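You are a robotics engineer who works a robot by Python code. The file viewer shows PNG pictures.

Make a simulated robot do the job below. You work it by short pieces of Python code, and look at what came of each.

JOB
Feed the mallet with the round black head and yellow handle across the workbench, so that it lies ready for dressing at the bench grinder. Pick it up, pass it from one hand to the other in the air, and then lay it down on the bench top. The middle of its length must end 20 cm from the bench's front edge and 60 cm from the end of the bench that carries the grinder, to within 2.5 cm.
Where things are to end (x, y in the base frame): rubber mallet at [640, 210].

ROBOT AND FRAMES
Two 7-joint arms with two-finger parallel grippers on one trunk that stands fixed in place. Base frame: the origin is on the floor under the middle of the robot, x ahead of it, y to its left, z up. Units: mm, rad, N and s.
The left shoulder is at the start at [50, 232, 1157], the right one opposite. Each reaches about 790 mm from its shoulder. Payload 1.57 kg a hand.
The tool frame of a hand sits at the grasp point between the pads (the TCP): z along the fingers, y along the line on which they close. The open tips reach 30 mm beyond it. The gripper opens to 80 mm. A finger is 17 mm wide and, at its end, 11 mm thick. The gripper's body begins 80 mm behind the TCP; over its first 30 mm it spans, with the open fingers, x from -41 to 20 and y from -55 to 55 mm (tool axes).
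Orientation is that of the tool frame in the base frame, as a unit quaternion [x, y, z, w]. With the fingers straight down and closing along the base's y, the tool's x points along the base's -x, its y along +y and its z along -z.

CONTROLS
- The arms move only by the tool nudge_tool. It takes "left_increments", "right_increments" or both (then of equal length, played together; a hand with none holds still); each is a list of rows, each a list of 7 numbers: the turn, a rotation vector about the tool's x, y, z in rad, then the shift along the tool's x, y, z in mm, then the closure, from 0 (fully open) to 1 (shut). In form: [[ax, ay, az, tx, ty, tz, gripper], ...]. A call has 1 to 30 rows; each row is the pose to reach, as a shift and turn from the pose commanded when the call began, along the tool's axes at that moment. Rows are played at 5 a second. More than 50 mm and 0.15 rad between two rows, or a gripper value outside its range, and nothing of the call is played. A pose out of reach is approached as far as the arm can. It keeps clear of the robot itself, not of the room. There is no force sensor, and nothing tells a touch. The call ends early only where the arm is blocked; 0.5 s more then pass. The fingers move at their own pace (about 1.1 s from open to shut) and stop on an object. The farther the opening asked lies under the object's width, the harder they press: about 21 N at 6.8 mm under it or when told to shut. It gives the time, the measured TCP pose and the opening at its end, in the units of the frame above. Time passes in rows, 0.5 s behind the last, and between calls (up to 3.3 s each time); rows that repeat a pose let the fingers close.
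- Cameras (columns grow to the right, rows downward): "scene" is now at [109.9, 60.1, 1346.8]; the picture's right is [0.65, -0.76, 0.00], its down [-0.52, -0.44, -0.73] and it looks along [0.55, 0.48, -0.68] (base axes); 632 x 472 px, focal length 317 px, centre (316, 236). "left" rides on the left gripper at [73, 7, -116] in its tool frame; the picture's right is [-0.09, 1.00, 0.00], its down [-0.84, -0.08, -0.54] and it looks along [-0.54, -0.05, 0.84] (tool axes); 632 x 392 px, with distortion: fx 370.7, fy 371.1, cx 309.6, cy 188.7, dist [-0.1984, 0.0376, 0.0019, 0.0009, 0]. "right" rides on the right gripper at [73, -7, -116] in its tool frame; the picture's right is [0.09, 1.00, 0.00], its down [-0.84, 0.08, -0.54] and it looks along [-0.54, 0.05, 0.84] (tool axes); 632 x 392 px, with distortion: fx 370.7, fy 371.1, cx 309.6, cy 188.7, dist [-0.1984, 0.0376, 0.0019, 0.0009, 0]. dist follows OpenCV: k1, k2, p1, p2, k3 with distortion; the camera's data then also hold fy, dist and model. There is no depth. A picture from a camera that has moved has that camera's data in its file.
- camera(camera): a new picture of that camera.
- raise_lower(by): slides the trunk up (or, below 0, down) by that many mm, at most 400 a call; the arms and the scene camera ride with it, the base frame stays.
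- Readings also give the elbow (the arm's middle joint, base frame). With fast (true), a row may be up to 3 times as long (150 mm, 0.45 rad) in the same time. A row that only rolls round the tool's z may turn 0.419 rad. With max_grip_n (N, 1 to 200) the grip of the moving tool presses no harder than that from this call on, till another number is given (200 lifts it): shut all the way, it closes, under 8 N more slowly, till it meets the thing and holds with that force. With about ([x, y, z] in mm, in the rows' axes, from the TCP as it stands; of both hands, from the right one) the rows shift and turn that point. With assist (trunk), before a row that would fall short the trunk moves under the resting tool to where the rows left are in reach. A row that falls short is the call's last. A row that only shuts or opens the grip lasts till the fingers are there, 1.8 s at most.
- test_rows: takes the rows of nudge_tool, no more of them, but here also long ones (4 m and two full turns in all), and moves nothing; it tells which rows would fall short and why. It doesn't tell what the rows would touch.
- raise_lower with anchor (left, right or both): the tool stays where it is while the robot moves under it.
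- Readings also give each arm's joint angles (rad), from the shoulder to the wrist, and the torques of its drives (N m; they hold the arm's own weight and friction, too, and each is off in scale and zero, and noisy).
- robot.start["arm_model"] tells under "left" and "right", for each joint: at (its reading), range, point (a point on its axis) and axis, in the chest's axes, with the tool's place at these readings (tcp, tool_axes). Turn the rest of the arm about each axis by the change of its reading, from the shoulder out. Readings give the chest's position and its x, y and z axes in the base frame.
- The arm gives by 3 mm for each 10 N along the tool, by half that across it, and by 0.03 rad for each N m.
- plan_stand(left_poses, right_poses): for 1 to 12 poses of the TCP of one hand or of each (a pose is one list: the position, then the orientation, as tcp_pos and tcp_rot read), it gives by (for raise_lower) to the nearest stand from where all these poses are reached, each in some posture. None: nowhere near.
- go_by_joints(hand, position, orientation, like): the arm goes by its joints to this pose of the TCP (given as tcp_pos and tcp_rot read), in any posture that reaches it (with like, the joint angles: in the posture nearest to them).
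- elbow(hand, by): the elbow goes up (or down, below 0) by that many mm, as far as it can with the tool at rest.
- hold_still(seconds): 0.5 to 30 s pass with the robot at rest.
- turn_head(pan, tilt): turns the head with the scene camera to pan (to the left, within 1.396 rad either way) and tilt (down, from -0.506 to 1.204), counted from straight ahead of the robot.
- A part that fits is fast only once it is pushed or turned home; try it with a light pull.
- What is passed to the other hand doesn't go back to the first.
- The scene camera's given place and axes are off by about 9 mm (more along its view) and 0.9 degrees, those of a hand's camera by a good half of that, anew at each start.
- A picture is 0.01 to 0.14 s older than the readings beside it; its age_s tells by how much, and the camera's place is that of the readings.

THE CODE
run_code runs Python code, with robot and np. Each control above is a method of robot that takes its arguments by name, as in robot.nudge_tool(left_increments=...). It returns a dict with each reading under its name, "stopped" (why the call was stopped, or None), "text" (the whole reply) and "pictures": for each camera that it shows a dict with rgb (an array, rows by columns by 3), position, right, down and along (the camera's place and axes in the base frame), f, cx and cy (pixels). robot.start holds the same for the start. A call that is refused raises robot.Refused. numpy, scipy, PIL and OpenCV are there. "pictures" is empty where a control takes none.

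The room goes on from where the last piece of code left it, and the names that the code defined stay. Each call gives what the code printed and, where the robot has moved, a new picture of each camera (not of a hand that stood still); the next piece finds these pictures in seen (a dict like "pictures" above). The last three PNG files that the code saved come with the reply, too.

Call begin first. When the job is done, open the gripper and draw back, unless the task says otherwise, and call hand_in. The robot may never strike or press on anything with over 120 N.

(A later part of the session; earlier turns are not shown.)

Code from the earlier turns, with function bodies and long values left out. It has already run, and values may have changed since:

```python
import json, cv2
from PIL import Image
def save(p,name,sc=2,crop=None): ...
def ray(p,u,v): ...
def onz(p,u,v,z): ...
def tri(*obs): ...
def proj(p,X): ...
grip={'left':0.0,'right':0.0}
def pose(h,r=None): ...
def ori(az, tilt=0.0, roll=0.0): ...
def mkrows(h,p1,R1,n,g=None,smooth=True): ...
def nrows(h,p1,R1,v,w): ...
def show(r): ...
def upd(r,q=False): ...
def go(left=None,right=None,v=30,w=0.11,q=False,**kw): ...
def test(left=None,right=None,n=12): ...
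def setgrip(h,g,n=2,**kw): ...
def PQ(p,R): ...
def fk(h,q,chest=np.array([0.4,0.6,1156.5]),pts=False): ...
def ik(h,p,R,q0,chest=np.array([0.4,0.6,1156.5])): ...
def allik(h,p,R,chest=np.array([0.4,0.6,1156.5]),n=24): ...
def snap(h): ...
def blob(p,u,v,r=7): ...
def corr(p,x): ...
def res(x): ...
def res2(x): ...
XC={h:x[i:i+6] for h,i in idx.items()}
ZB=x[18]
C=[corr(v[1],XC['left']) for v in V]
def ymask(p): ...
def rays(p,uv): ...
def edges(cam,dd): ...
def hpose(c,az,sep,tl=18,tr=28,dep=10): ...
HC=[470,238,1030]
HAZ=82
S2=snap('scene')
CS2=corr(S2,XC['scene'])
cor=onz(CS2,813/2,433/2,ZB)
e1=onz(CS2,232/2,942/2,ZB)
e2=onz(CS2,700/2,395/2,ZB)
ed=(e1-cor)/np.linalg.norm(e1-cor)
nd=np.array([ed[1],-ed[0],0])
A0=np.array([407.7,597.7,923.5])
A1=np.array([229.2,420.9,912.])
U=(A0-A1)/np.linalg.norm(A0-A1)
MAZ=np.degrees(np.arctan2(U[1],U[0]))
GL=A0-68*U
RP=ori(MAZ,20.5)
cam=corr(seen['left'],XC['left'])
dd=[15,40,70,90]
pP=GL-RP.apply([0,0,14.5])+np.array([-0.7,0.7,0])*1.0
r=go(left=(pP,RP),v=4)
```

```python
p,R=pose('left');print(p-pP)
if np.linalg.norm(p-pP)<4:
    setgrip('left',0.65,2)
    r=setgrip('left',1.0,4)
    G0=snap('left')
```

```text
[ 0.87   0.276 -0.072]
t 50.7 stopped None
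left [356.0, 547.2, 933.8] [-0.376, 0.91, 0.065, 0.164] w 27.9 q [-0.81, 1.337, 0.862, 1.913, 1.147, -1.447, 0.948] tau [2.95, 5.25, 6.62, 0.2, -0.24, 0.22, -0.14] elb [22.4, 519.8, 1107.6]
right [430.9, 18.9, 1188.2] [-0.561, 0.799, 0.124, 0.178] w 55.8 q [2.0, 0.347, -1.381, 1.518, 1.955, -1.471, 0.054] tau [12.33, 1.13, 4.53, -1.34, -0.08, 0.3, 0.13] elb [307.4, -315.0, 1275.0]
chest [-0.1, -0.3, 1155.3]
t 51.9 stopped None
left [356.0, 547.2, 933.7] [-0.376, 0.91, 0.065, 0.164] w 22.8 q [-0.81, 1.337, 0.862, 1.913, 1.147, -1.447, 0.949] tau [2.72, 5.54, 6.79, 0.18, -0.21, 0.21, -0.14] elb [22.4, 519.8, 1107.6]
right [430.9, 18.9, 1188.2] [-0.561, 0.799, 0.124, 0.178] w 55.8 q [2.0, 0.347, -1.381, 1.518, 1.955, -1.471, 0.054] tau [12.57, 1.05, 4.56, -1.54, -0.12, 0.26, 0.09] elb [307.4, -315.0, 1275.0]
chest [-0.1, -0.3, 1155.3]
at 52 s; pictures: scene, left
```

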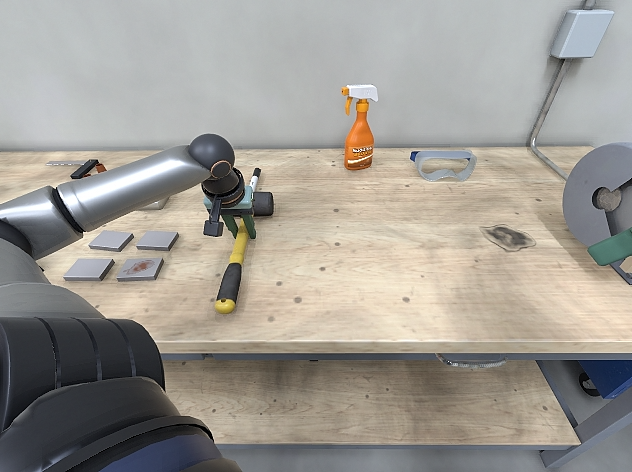

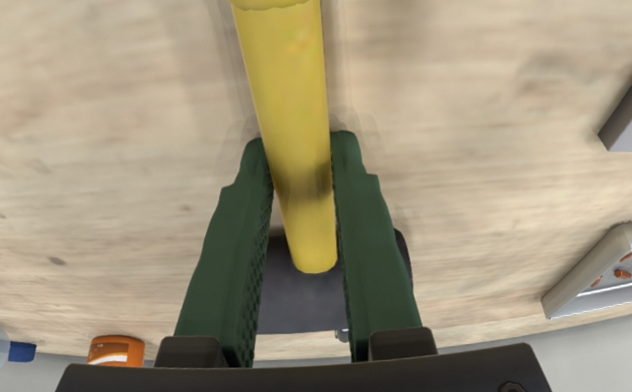

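```python
pG,RG=pose('left')
go(left=(pG+[0,0,15],RG),v=4)
G1=snap('left')
upd(robot.hold_still(seconds=2))
G2=snap('left')
save(np.hstack([g['rgb'][:,200:440] for g in(G0,G1,G2)]),'g.png',2)
```

```text
t 53.2 stopped None
left [353.9, 546.3, 948.3] [-0.376, 0.91, 0.066, 0.164] w 22.8 q [-0.789, 1.33, 0.899, 1.925, 1.159, -1.504, 0.937] tau [4.38, 5.87, 9.01, 0.46, -0.86, 0.63, -0.11] elb [18.1, 521.3, 1105.9]
right [431.2, 19.3, 1188.1] [-0.561, 0.799, 0.124, 0.177] w 55.8 q [2.0, 0.347, -1.381, 1.518, 1.955, -1.471, 0.054] tau [12.53, 1.06, 4.32, -1.31, -0.13, 0.26, 0.12] elb [307.4, -315.0, 1275.0]
chest [0.2, 0.1, 1155.3]
t 55.2 stopped None
left [354.0, 546.4, 948.2] [-0.376, 0.91, 0.065, 0.164] w 22.8 q [-0.789, 1.33, 0.897, 1.925, 1.161, -1.503, 0.935] tau [4.28, 6.19, 8.65, 0.4, -0.82, 0.66, -0.15] elb [18.1, 521.3, 1105.9]
right [431.2, 19.3, 1188.0] [-0.561, 0.799, 0.124, 0.177] w 55.8 q [2.0, 0.347, -1.381, 1.518, 1.955, -1.471, 0.054] tau [12.7, 1.28, 4.42, -1.69, -0.12, 0.27, 0.08] elb [307.4, -315.0, 1275.0]
chest [0.2, 0.1, 1155.3]
at 55 s; pictures: scene, left, g.png
```

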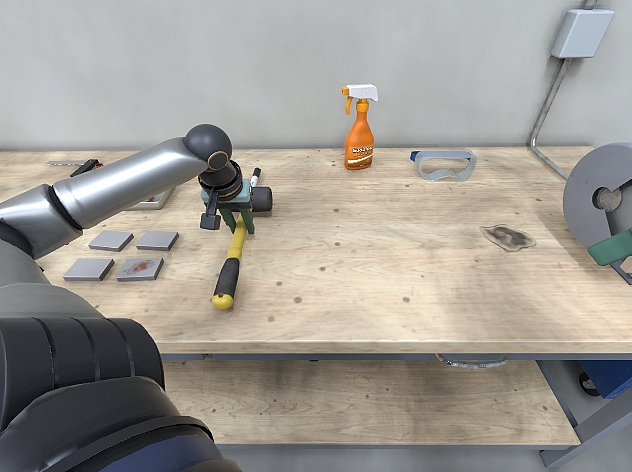

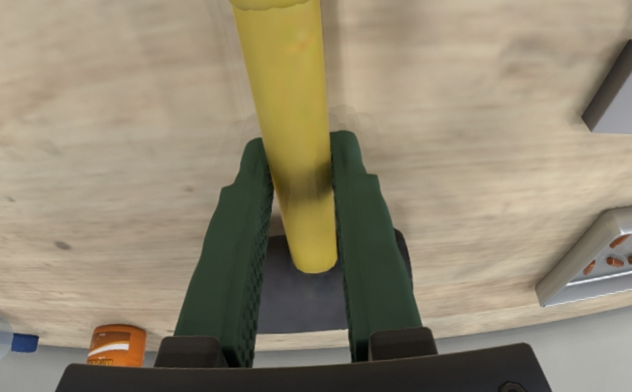

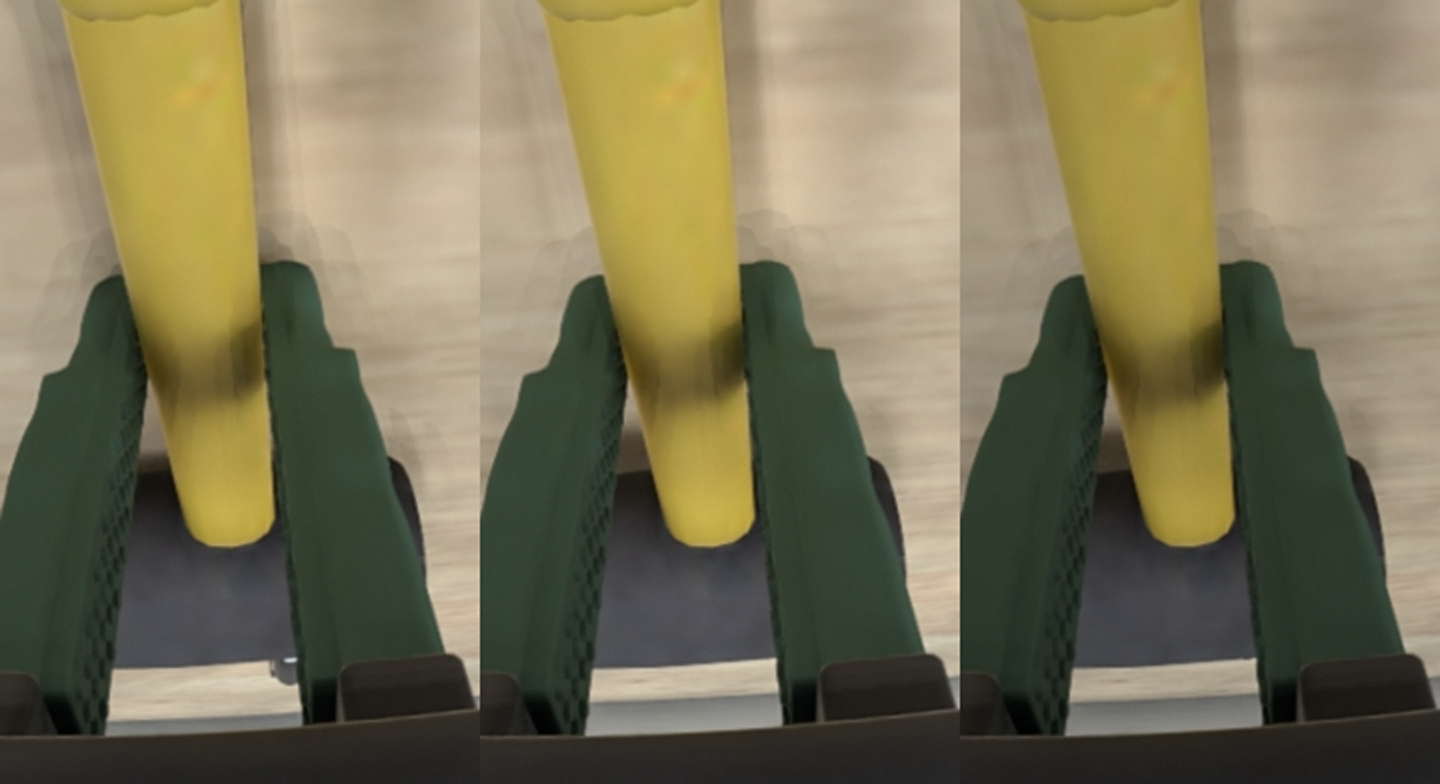

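```python
neckL=RG.inv().apply(A0-pG);UL=RG.inv().apply(U);print(neckL,UL)
go(left=(pG+[0,0,115],RG),v=14)
go(left=([410,440,1048],ori(-15,19)),v=16,w=0.06)
G3=snap('left')
a,b=hpose(HC,HAZ,44,dep=14.5)
test(left=a)
```

```text
[-64.232  -0.605  34.657] [-0.953 -0.002  0.304]
t 57.7 stopped None
left [356.2, 547.9, 1048.7] [-0.376, 0.91, 0.066, 0.164] w 22.8 q [-0.642, 1.436, 1.047, 1.861, 1.285, -1.768, 0.883] tau [4.85, 7.69, 8.1, -0.25, -0.67, 0.72, -0.18] elb [46.6, 526.6, 1128.8]
right [431.2, 19.4, 1188.0] [-0.561, 0.799, 0.124, 0.177] w 55.8 q [2.0, 0.347, -1.381, 1.518, 1.955, -1.471, 0.054] tau [12.31, 1.24, 4.18, -1.28, -0.12, 0.24, 0.08] elb [307.4, -315.0, 1275.0]
chest [0.2, 0.1, 1155.3]
t 62.6 stopped None
left [409.8, 440.4, 1048.5] [0.13, 0.978, -0.021, 0.162] w 22.8 q [-0.628, 1.62, 0.909, 1.843, 1.669, -1.503, 0.054] tau [6.56, 6.13, 8.88, -0.67, -0.12, 0.91, -0.06] elb [78.1, 526.4, 1173.6]
right [431.3, 19.2, 1187.9] [-0.561, 0.799, 0.124, 0.177] w 55.8 q [2.0, 0.347, -1.381, 1.518, 1.955, -1.471, 0.054] tau [12.45, 1.15, 4.45, -1.57, -0.07, 0.28, 0.09] elb [307.4, -315.0, 1275.0]
chest [0.2, 0.0, 1155.3]
every row is in reach
at 63 s; pictures: scene, left
```

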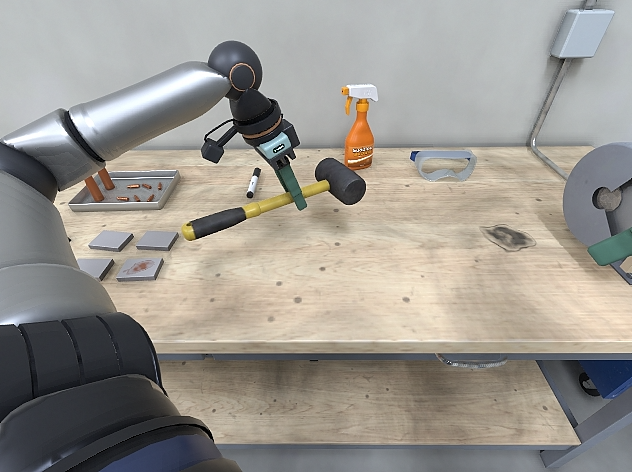

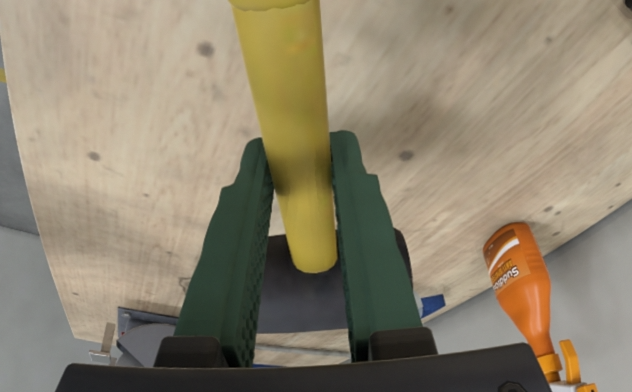

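```python
go(left=a,v=16,w=0.07)
pl_,Rl_=pose('left')
NK=pl_+Rl_.apply(neckL);UU=Rl_.apply(UL);print(NK,UU)
azh=np.degrees(np.arctan2(-UU[1],-UU[0]));print(azh)
RH=ori(azh,28)
GR=NK-25*UU;pH=GR-RH.apply([0,0,13.5]);print(GR,pH)
grip['right']=0.35
go(right=(pH-RH.apply([0,0,75])+[0,0,10],RH),v=20)
upd(robot.turn_head(pan=0.45,tilt=0.7),True)
save(snap('scene'),'s1.png',3,(150,50,500,320))
```

```text
t 68.4 stopped None
left [475.1, 265.1, 1044.9] [0.745, 0.647, -0.119, 0.105] w 22.8 q [-0.977, 2.269, 0.97, 1.496, 2.25, -1.379, -1.264] tau [10.21, 1.67, 8.15, -2.54, 1.05, 0.4, -0.07] elb [222.6, 447.2, 1260.4]
right [430.8, 20.9, 1188.2] [-0.561, 0.799, 0.124, 0.177] w 55.8 q [1.995, 0.349, -1.384, 1.527, 1.95, -1.464, 0.056] tau [12.43, 1.03, 4.36, -1.2, -0.1, 0.28, 0.14] elb [304.9, -314.8, 1280.0]
chest [0.4, -0.4, 1158.1]
[ 464.492  194.026 1032.129] [-0.142 -0.99   0.01 ]
81.83194148276802
[ 468.043  218.771 1031.876] [ 467.143  212.497 1043.796]
t 71.3 stopped None
left [475.2, 265.3, 1045.1] [0.745, 0.648, -0.119, 0.105] w 22.8 q [-0.976, 2.267, 0.97, 1.496, 2.25, -1.379, -1.262] tau [10.04, 1.75, 8.26, -2.33, 1.03, 0.31, -0.16] elb [223.8, 447.5, 1260.9]
right [462.1, 177.3, 1120.7] [-0.636, 0.732, 0.158, 0.187] w 51.9 q [1.841, -0.14, -1.419, 1.016, 1.85, -1.325, -0.232] tau [13.43, 3.18, 3.69, -0.52, -0.08, 0.4, 0.06] elb [328.0, -172.0, 1234.7]
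chest [-0.1, 0.2, 1156.9]
at 72 s; pictures: scene, right, left, s1.png
```

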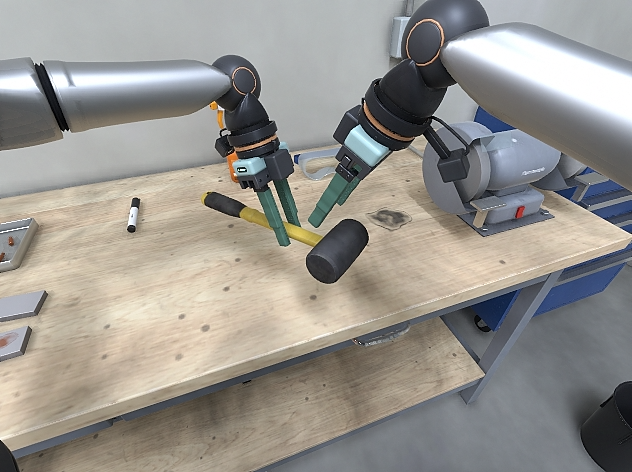

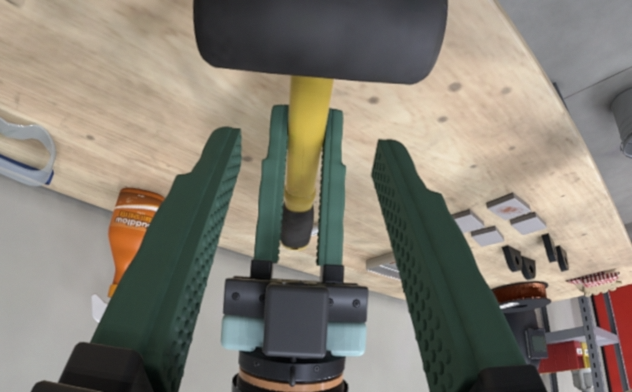

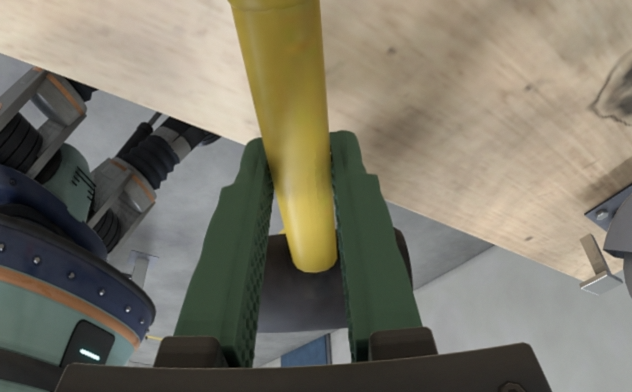

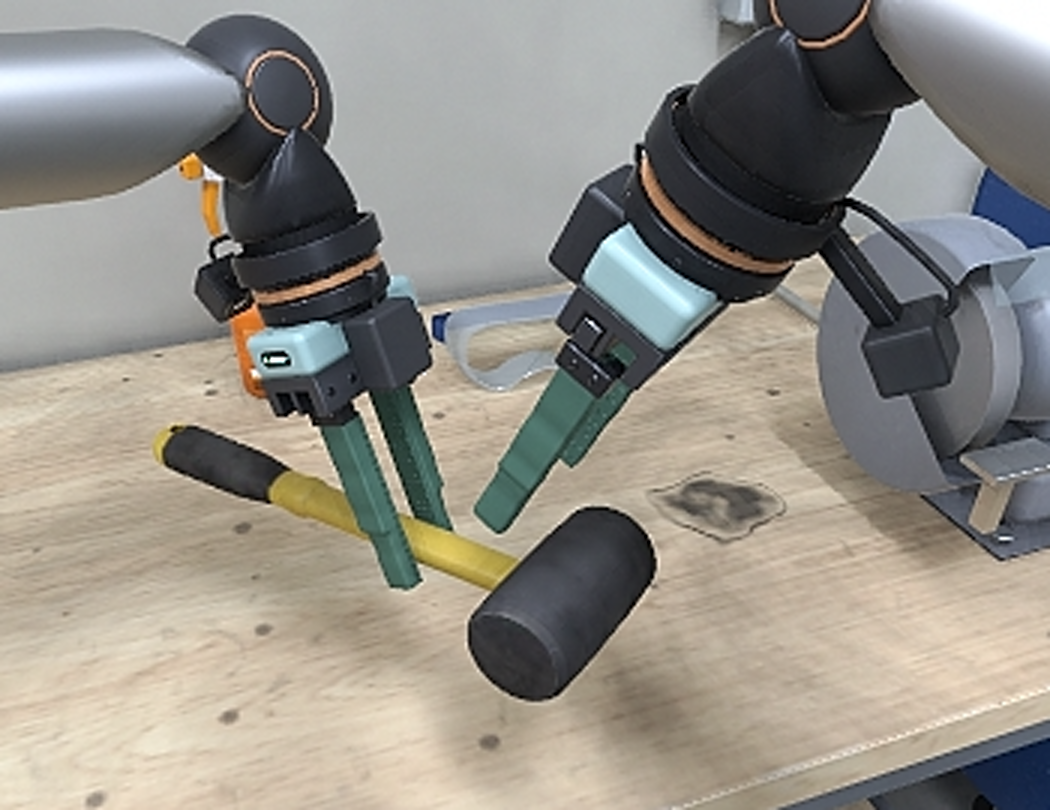

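```python
pl_,Rl_=pose('left');NK=pl_+Rl_.apply(neckL);UU=Rl_.apply(UL)
def overlay(cam,NK,UU,name,sc=2):
    side=np.cross([0,0,1],UU);side/=np.linalg.norm(side);up=np.cross(UU,side)
    im=cv2.resize(np.ascontiguousarray(cam['rgb']),None,fx=sc,fy=sc,interpolation=cv2.INTER_CUBIC)
    def pl(P,c):
        P=np.array(P);P=P[((P-cam['position'])@cam['along'])>20]
        for u in proj(cam,P): cv2.circle(im,tuple(int(v) for v in np.clip(np.round((u+.5)*sc),-1e4,1e4)),1,c,-1)
    th=np.linspace(0,2*np.pi,60)
    for y in(-52,0,52): pl([NK+26*UU+y*side+27*(np.cos(t)*UU+np.sin(t)*up) for t in th],(255,0,0))
    for y in(-11,0,11): pl([NK-d*UU+y*side for d in np.arange(0,130,4)],(0,0,255))
    pl([NK-d*UU for d in np.arange(130,265,6)],(0,255,255))
    Image.fromarray(im).save(name)
cam=corr(snap('right'),XC['right']);overlay(cam,NK,UU,'o1.png')
overlay(corr(seen['scene'],XC['scene']),NK,UU,'o2.png')
o,d=ray(cam,315,77.5);hc=NK+26*UU
print('head tangent distance',np.linalg.norm(np.cross(hc-o,d)))
```

```text
head tangent distance 31.290469366216495
at 72 s; pictures: o1.png, o2.png
```

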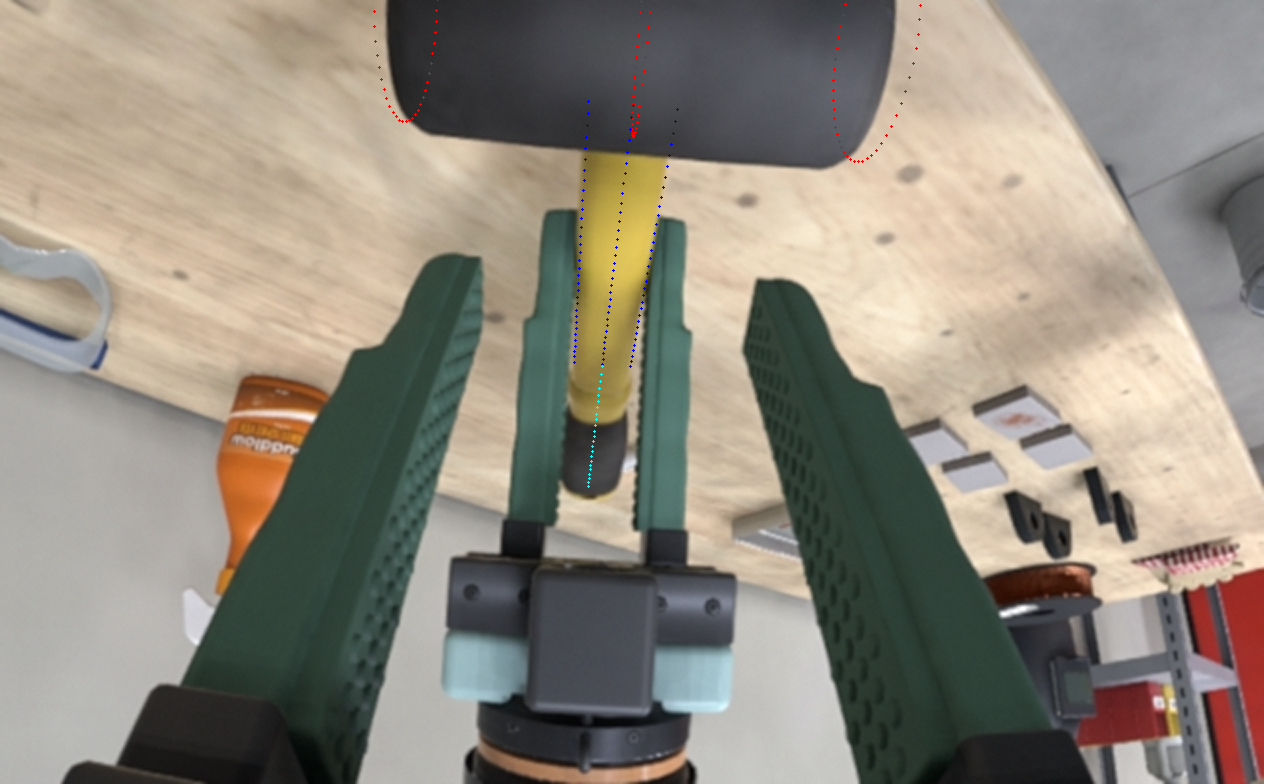

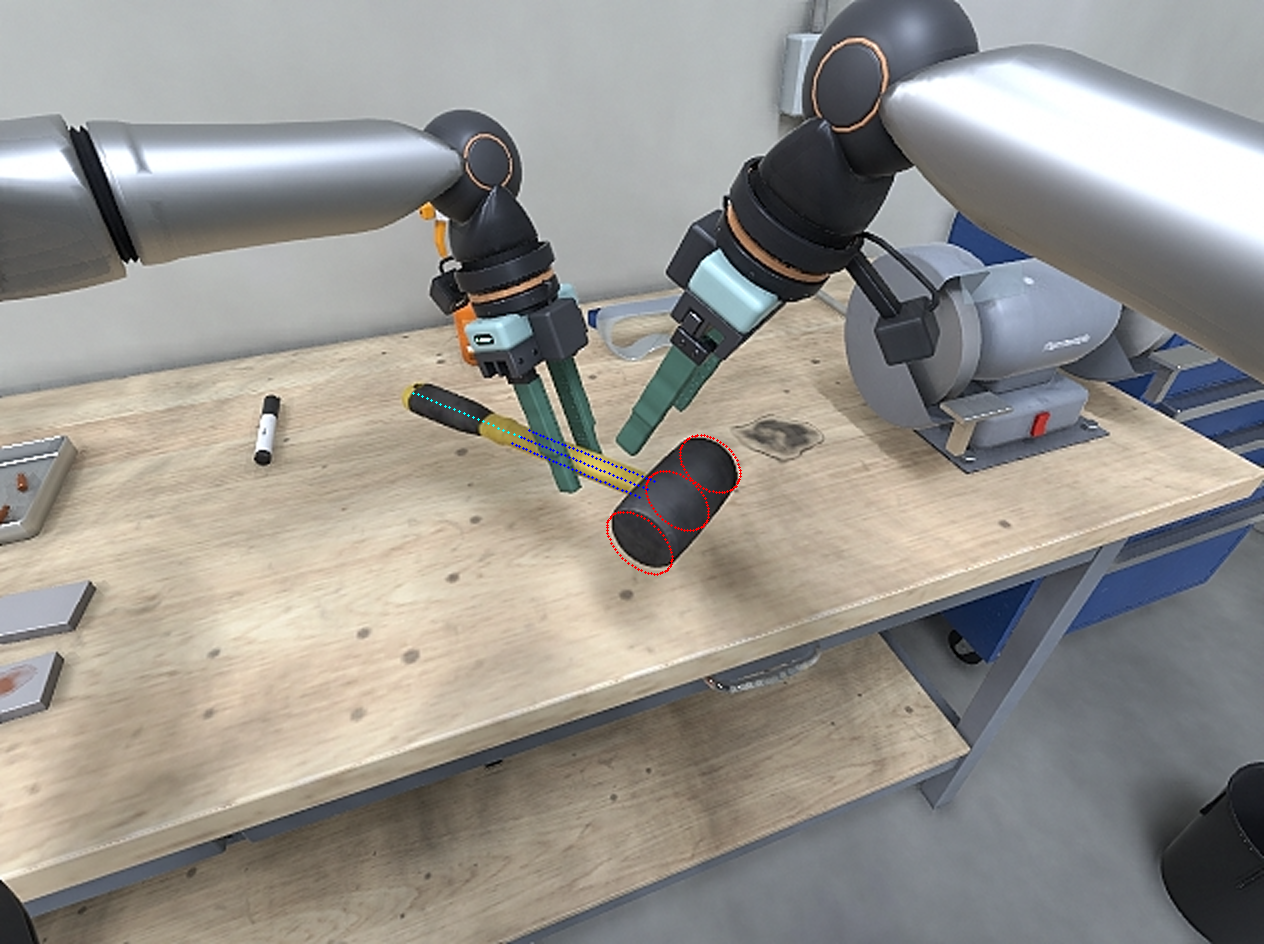

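```python
GR=NK-28*UU;pH=GR-RH.apply([0,0.7,13.5])
go(right=(pH-RH.apply([0,0,25])+[0,0,3],RH),v=12,q=True)
go(right=(pH,RH),v=6)
print(pH, pose('right')[1].inv().apply(GR-pose('right')[0]))
save(snap('scene'),'s1.png',5,(240,160,400,300))
overlay(corr(snap('right'),XC['right']),NK,UU,'o1.png')
```

```text
t 75.9 stopped None
left [475.2, 265.4, 1045.0] [0.745, 0.648, -0.119, 0.105] w 22.8 q [-0.981, 2.265, 0.967, 1.499, 2.246, -1.37, -1.262] tau [10.21, 1.61, 7.89, -2.54, 1.07, 0.34, -0.15] elb [222.8, 448.5, 1261.5]
right [466.6, 216.8, 1044.6] [-0.635, 0.734, 0.158, 0.182] w 51.9 q [1.698, -0.265, -1.497, 0.908, 1.768, -1.206, -0.264] tau [13.94, 1.51, 3.64, -0.3, -0.06, 0.37, 0.09] elb [327.4, -134.4, 1197.5]
chest [-0.1, -0.6, 1161.6]
[ 468.324  215.761 1043.857] [ 1.013 -1.155 13.79 ]
at 76 s; pictures: scene, right, s1.png, o1.png
```

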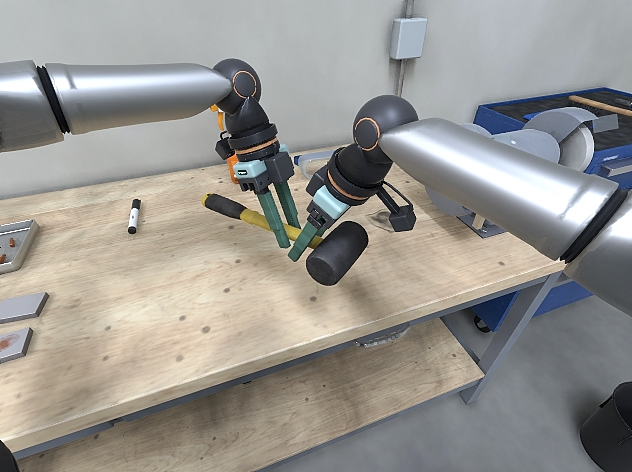

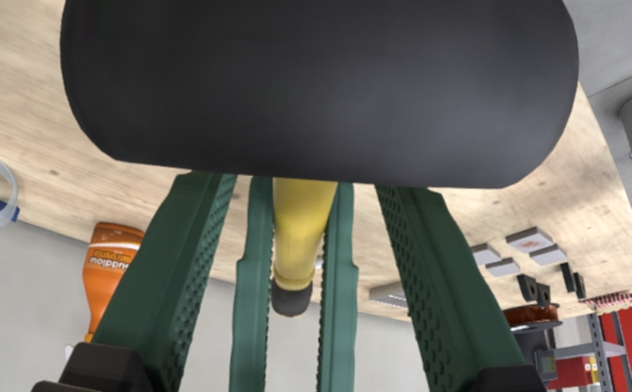

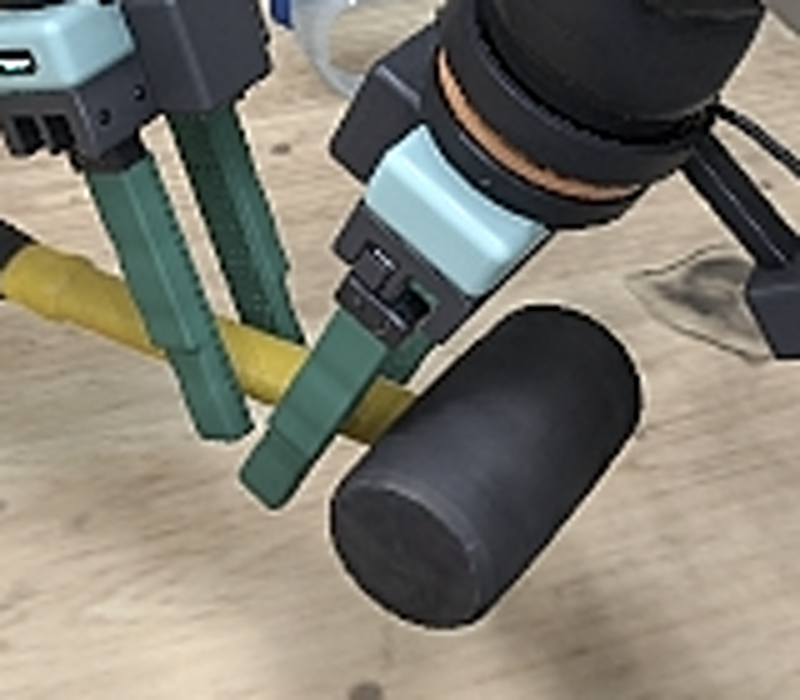

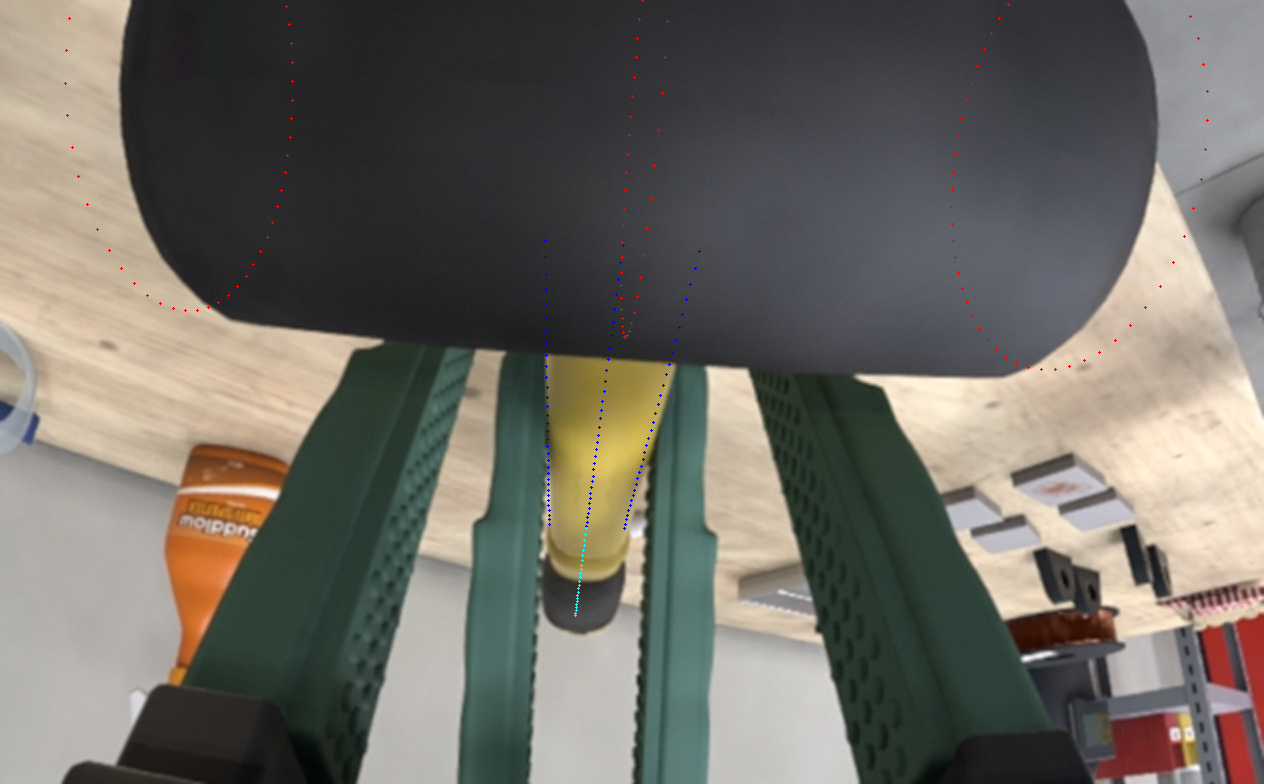

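```python
setgrip('right',0.64,2)
save(snap('scene'),'s0.png',5,(240,160,400,300))
r=setgrip('right',1.0,5)
H0=snap('right')
save(snap('scene'),'s1.png',5,(240,160,400,300))
```

```text
t 77.1 stopped None
left [475.2, 265.4, 1045.0] [0.745, 0.648, -0.119, 0.105] w 22.8 q [-0.981, 2.265, 0.967, 1.499, 2.246, -1.37, -1.262] tau [10.02, 2.01, 8.01, -2.19, 0.99, 0.29, -0.13] elb [222.8, 448.5, 1261.5]
right [466.5, 216.8, 1044.8] [-0.637, 0.732, 0.159, 0.181] w 29.0 q [1.696, -0.265, -1.496, 0.904, 1.768, -1.21, -0.271] tau [14.29, 1.53, 3.54, 0.21, 0.02, 0.29, 0.03] elb [327.4, -134.4, 1197.5]
chest [-0.1, -0.7, 1161.6]
t 78.7 stopped None
left [474.8, 265.5, 1045.0] [0.745, 0.647, -0.119, 0.105] w 22.8 q [-0.981, 2.265, 0.967, 1.499, 2.246, -1.372, -1.264] tau [10.44, 1.82, 8.19, -2.69, 0.91, 0.7, -0.1] elb [222.8, 448.5, 1261.5]
right [467.1, 216.8, 1044.6] [-0.637, 0.732, 0.159, 0.181] w 22.8 q [1.696, -0.267, -1.496, 0.901, 1.768, -1.208, -0.272] tau [13.77, 0.48, 3.86, 0.81, 0.41, 0.17, 0.05] elb [326.4, -133.3, 1194.8]
chest [-0.1, -0.7, 1161.6]
at 79 s; pictures: scene, right, s0.png, s1.png
```

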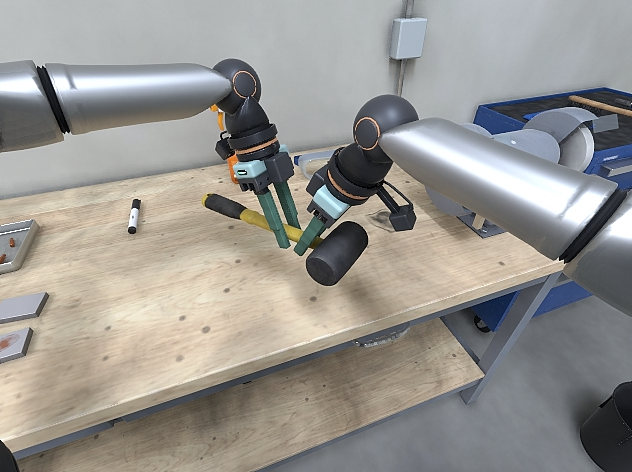

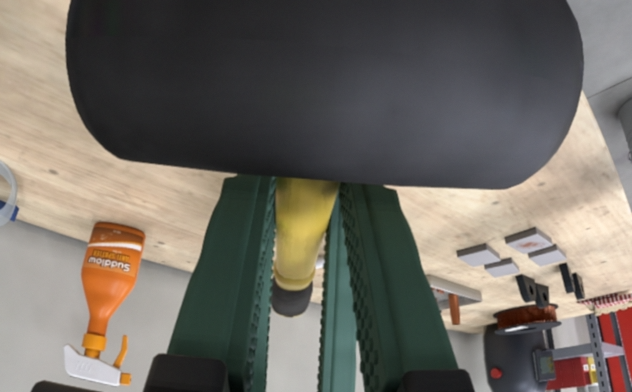

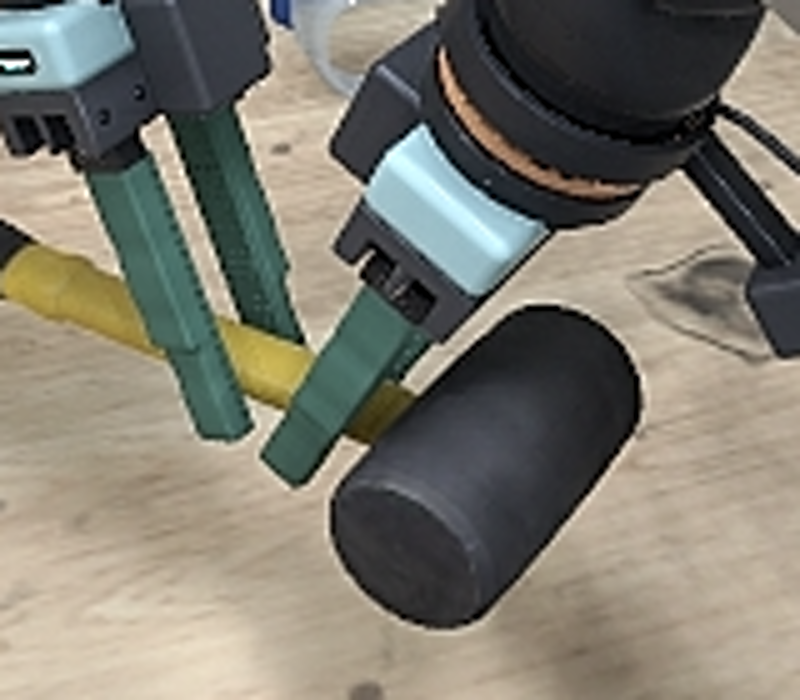

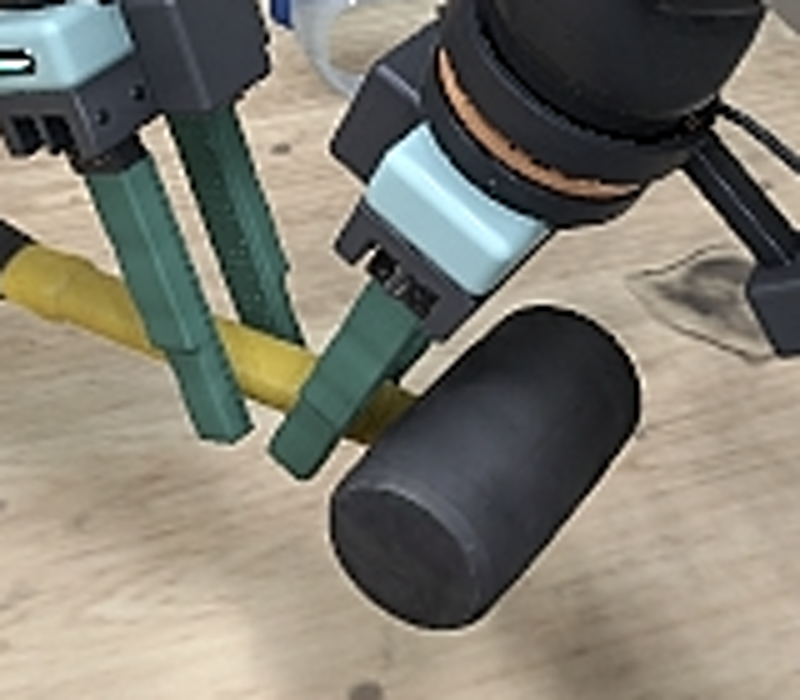

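```python
pl_,Rl_=pose('left');NK=pl_+Rl_.apply(neckL);UU=Rl_.apply(UL)
pr_,Rr_=pose('right');neckR=Rr_.inv().apply(NK-pr_);UR=Rr_.inv().apply(UU);print(neckR,UR)
setgrip('left',0.62,2)
setgrip('left',0.3,2)
H1=snap('right')
pl_,Rl_=pose('left')
go(left=(pl_-Rl_.apply([0,0,85]),Rl_),v=14)
H2=snap('right')
save(np.hstack([g['rgb'][100:392,200:440] for g in(H0,H1,H2)]),'g.png',2)
```

```text
[25.728 -0.225  0.381] [ 0.879  0.005 -0.477]
t 79.5 stopped None
left [474.7, 264.0, 1045.0] [0.745, 0.647, -0.119, 0.105] w 30.5 q [-0.981, 2.269, 0.969, 1.497, 2.248, -1.372, -1.264] tau [8.12, 1.44, 6.03, -1.66, 0.36, 0.11, -0.17] elb [223.5, 448.8, 1266.9]
right [466.3, 216.0, 1042.2] [-0.637, 0.732, 0.159, 0.181] w 22.8 q [1.693, -0.267, -1.497, 0.902, 1.768, -1.208, -0.272] tau [16.62, 2.34, 5.44, 0.14, 0.15, 0.73, 0.11] elb [325.4, -135.1, 1197.2]
chest [-0.1, -0.7, 1161.6]
t 80.5 stopped None
left [474.9, 264.1, 1044.5] [0.745, 0.647, -0.119, 0.105] w 55.8 q [-0.983, 2.269, 0.969, 1.496, 2.248, -1.372, -1.264] tau [8.85, 2.23, 6.24, -1.94, 0.37, 0.1, -0.15] elb [223.5, 448.8, 1266.9]
right [466.6, 215.9, 1042.6] [-0.637, 0.732, 0.159, 0.181] w 22.8 q [1.695, -0.267, -1.496, 0.902, 1.768, -1.206, -0.272] tau [16.07, 2.29, 5.4, -0.06, 0.13, 0.72, 0.09] elb [326.3, -136.5, 1195.8]
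chest [-0.1, -0.7, 1161.6]
t 82.6 stopped None
left [478.3, 290.1, 1127.1] [0.745, 0.647, -0.119, 0.105] w 55.8 q [-0.867, 2.299, 1.005, 1.321, 2.313, -1.597, -1.321] tau [8.27, 3.15, 5.8, -2.39, 0.42, -0.02, -0.17] elb [216.4, 441.4, 1285.5]
right [466.6, 215.9, 1042.6] [-0.637, 0.732, 0.159, 0.181] w 22.8 q [1.693, -0.267, -1.496, 0.902, 1.768, -1.206, -0.272] tau [15.94, 2.28, 5.21, -0.19, 0.16, 0.71, 0.13] elb [326.3, -136.5, 1195.8]
chest [-0.0, -0.7, 1161.6]
at 83 s; pictures: scene, left, g.png
```

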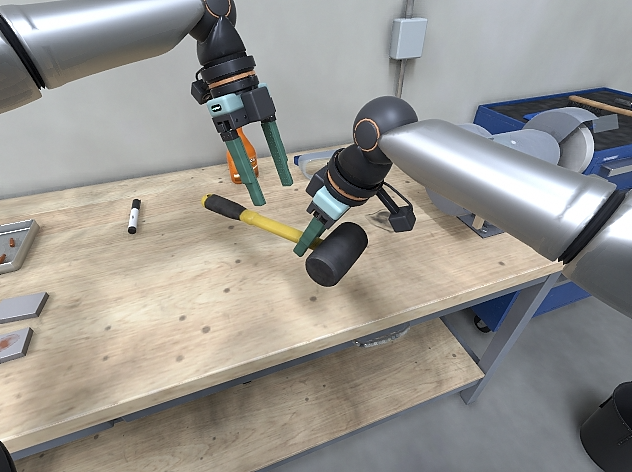

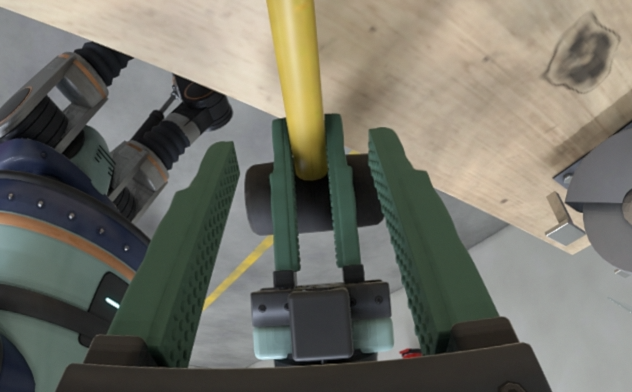

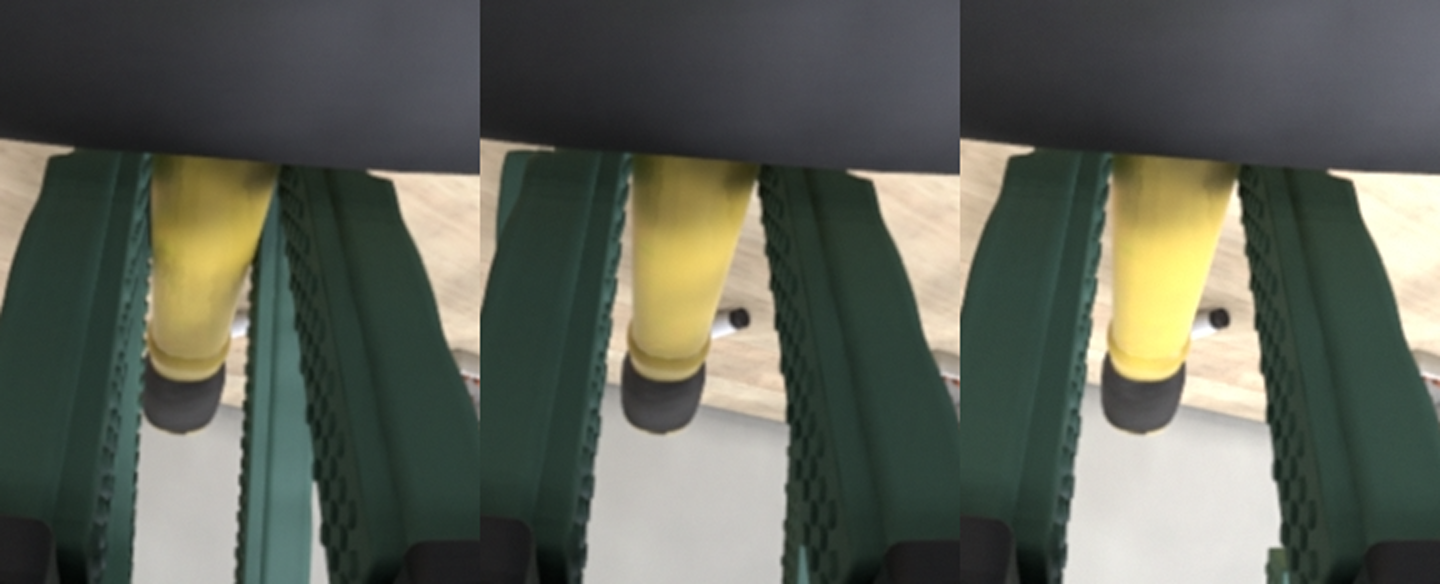

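```python
grip['left']=0.0
go(left=([440,450,1150],ori(-55,12)),v=25,q=True)
LAZ=42
def laypose(laz,tgt=(640,210),zn=923.5,el=2.6):
    t=np.degrees(np.arctan2(-UR[2],UR[0]))-el
    R=ori(laz,t);Uw=R.apply(UR)
    nk=np.r_[tgt,0]+105*Uw;nk[2]=zn
    return nk-R.apply(neckR),R
pD,RD=laypose(LAZ);print(pD,RD.apply(UR),'lowest tip',min((pD+RD.apply([a,0,30]))[2] for a in(-8.5,8.5)))
test(right=(pD,RD))
go(right=(pD+[0,0,45],RD),v=12,w=0.05)
test(right=(pD,RD))
```

```text
[578.661 155.716 935.067] [-0.745 -0.665  0.045] lowest tip 904.3643287373898
every row is in reach
t 89.8 stopped None
left [439.7, 451.1, 1149.5] [0.46, 0.882, -0.048, 0.094] w 79.7 q [-0.571, 2.039, 0.81, 1.297, 2.072, -1.703, -0.853] tau [6.51, 5.77, 5.92, -1.76, 0.26, 0.16, -0.14] elb [139.4, 488.0, 1272.3]
right [579.2, 155.6, 982.4] [-0.349, 0.91, 0.08, 0.207] w 22.8 q [1.641, -0.323, -1.674, 0.599, 1.621, -1.115, 0.204] tau [17.92, 1.15, 3.19, -0.86, -0.19, 0.64, 0.02] elb [322.0, -120.6, 1172.6]
chest [1.5, 0.4, 1155.5]
every row is in reach
at 90 s; pictures: scene, right, left
```

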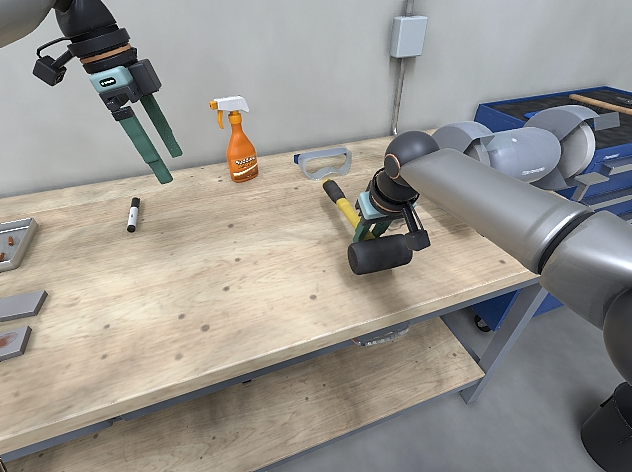

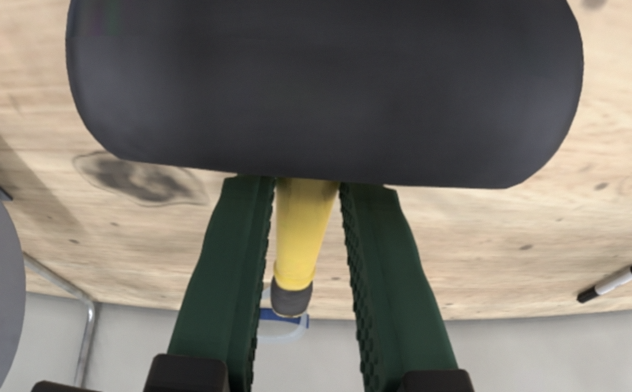

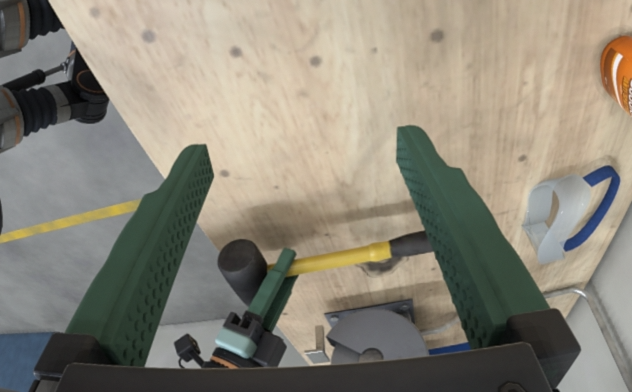

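```python
go(left=([440,420,1020],ori(-48,28)),v=25,q=True)
go(right=(pD+[0,0,9],RD),v=6)
def mal():
    p,R=pose('right');return p+R.apply(neckR),R.apply(UR)
print(mal(),mal()[0]-105*mal()[1])
LV=snap('left');overlay(corr(LV,XC['left']),*mal(),'o1.png')
```

```text
t 93.7 stopped None
left [442.0, 418.7, 1020.4] [0.395, 0.886, -0.096, 0.222] w 79.7 q [-0.679, 1.688, 0.754, 1.669, 1.974, -1.25, -0.7] tau [4.9, 5.99, 6.87, -0.63, 0.4, 0.4, -0.11] elb [92.8, 525.6, 1184.7]
right [578.7, 156.7, 942.8] [-0.348, 0.91, 0.079, 0.211] w 22.8 q [1.567, -0.314, -1.716, 0.621, 1.583, -1.04, 0.23] tau [17.89, 0.74, 2.89, -0.29, -0.34, 0.74, 0.16] elb [325.2, -119.2, 1155.5]
chest [0.7, 0.3, 1158.3]
(array([561.77 , 141.206, 931.163]), array([-0.748, -0.663,  0.042])) [640.285 210.782 926.723]
at 94 s; pictures: scene, right, left, o1.png
```

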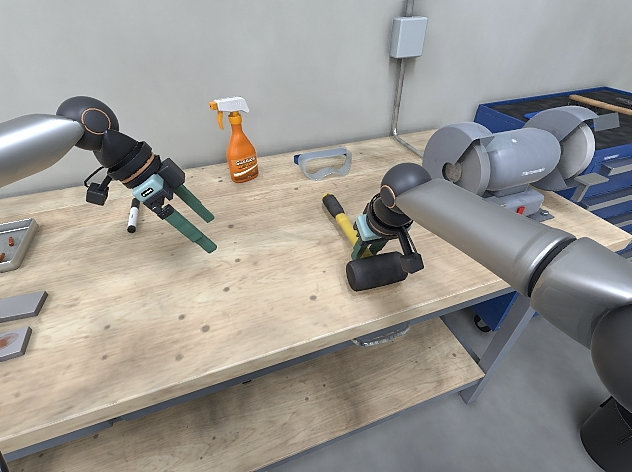

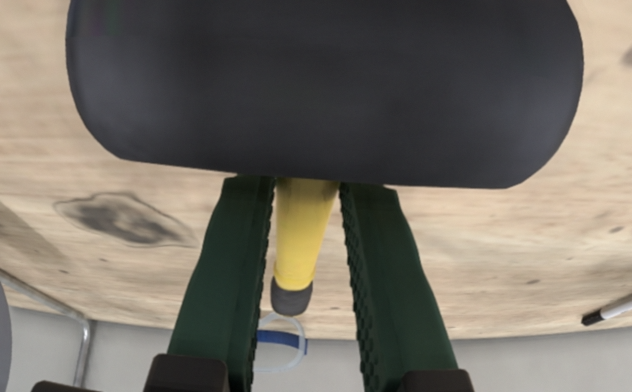

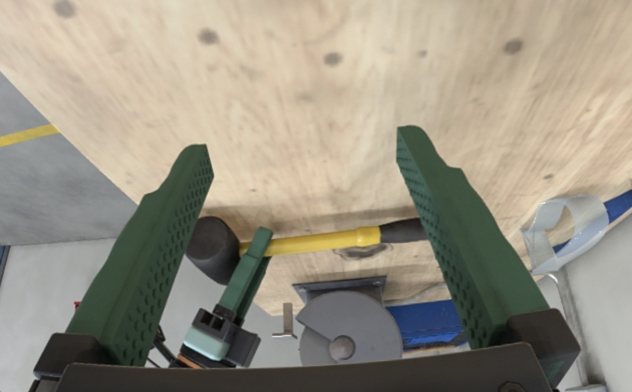

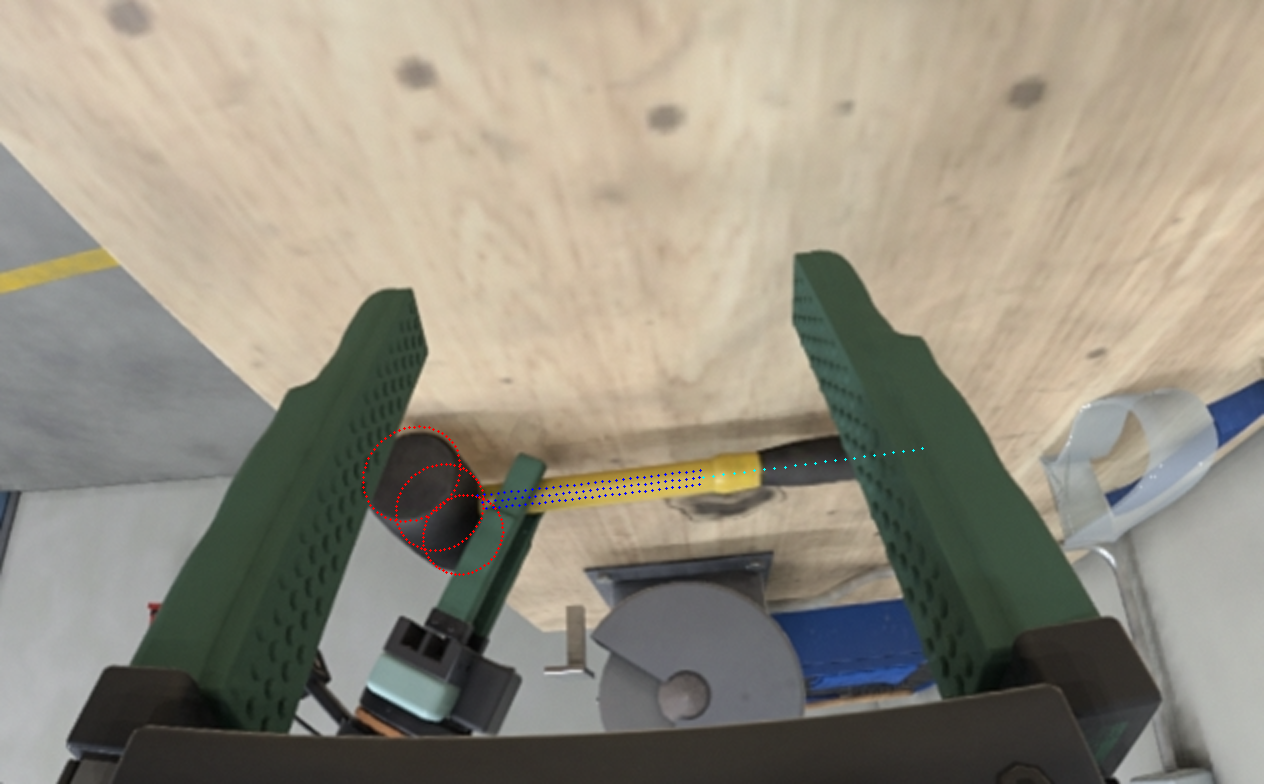

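```python
def dz(h,d,n=2):
    R=pose(h)[1];t=R.inv().apply([0,0,d])
    return upd(robot.nudge_tool(**{h+'_increments':[[0,0,0,*[float(v) for v in t*(i+1)/n],grip[h]] for i in range(n)]}),True)
for i in range(6):
    r=dz('right',-2)
    tq=np.mean([robot.hold_still(seconds=0.5)['right_joint torques'] for _ in range(2)],0)
    print(i,r['right_tcp_pos'],mal()[0][2].round(1),mal()[1][2].round(3),tq.round(2),r['stopped'])
    if tq[0]<15.3 and tq[5]<0.4: break
```

```text
0 [579.1, 155.0, 941.8] 930.2 0.042 [17.92  0.48  3.31 -0.55 -0.22  0.65  0.09] None
1 [578.1, 153.0, 938.3] 926.7 0.042 [17.95  0.4   3.37 -0.5  -0.23  0.7   0.08] None
2 [577.9, 154.4, 936.6] 924.9 0.041 [15.38  0.56  2.27 -0.08 -0.21 -0.15  0.  ] None
3 [577.6, 154.2, 936.5] 924.9 0.043 [14.32  0.16  1.94 -0.01 -0.1  -0.3   0.04] None
at 101 s; pictures: scene, right
```

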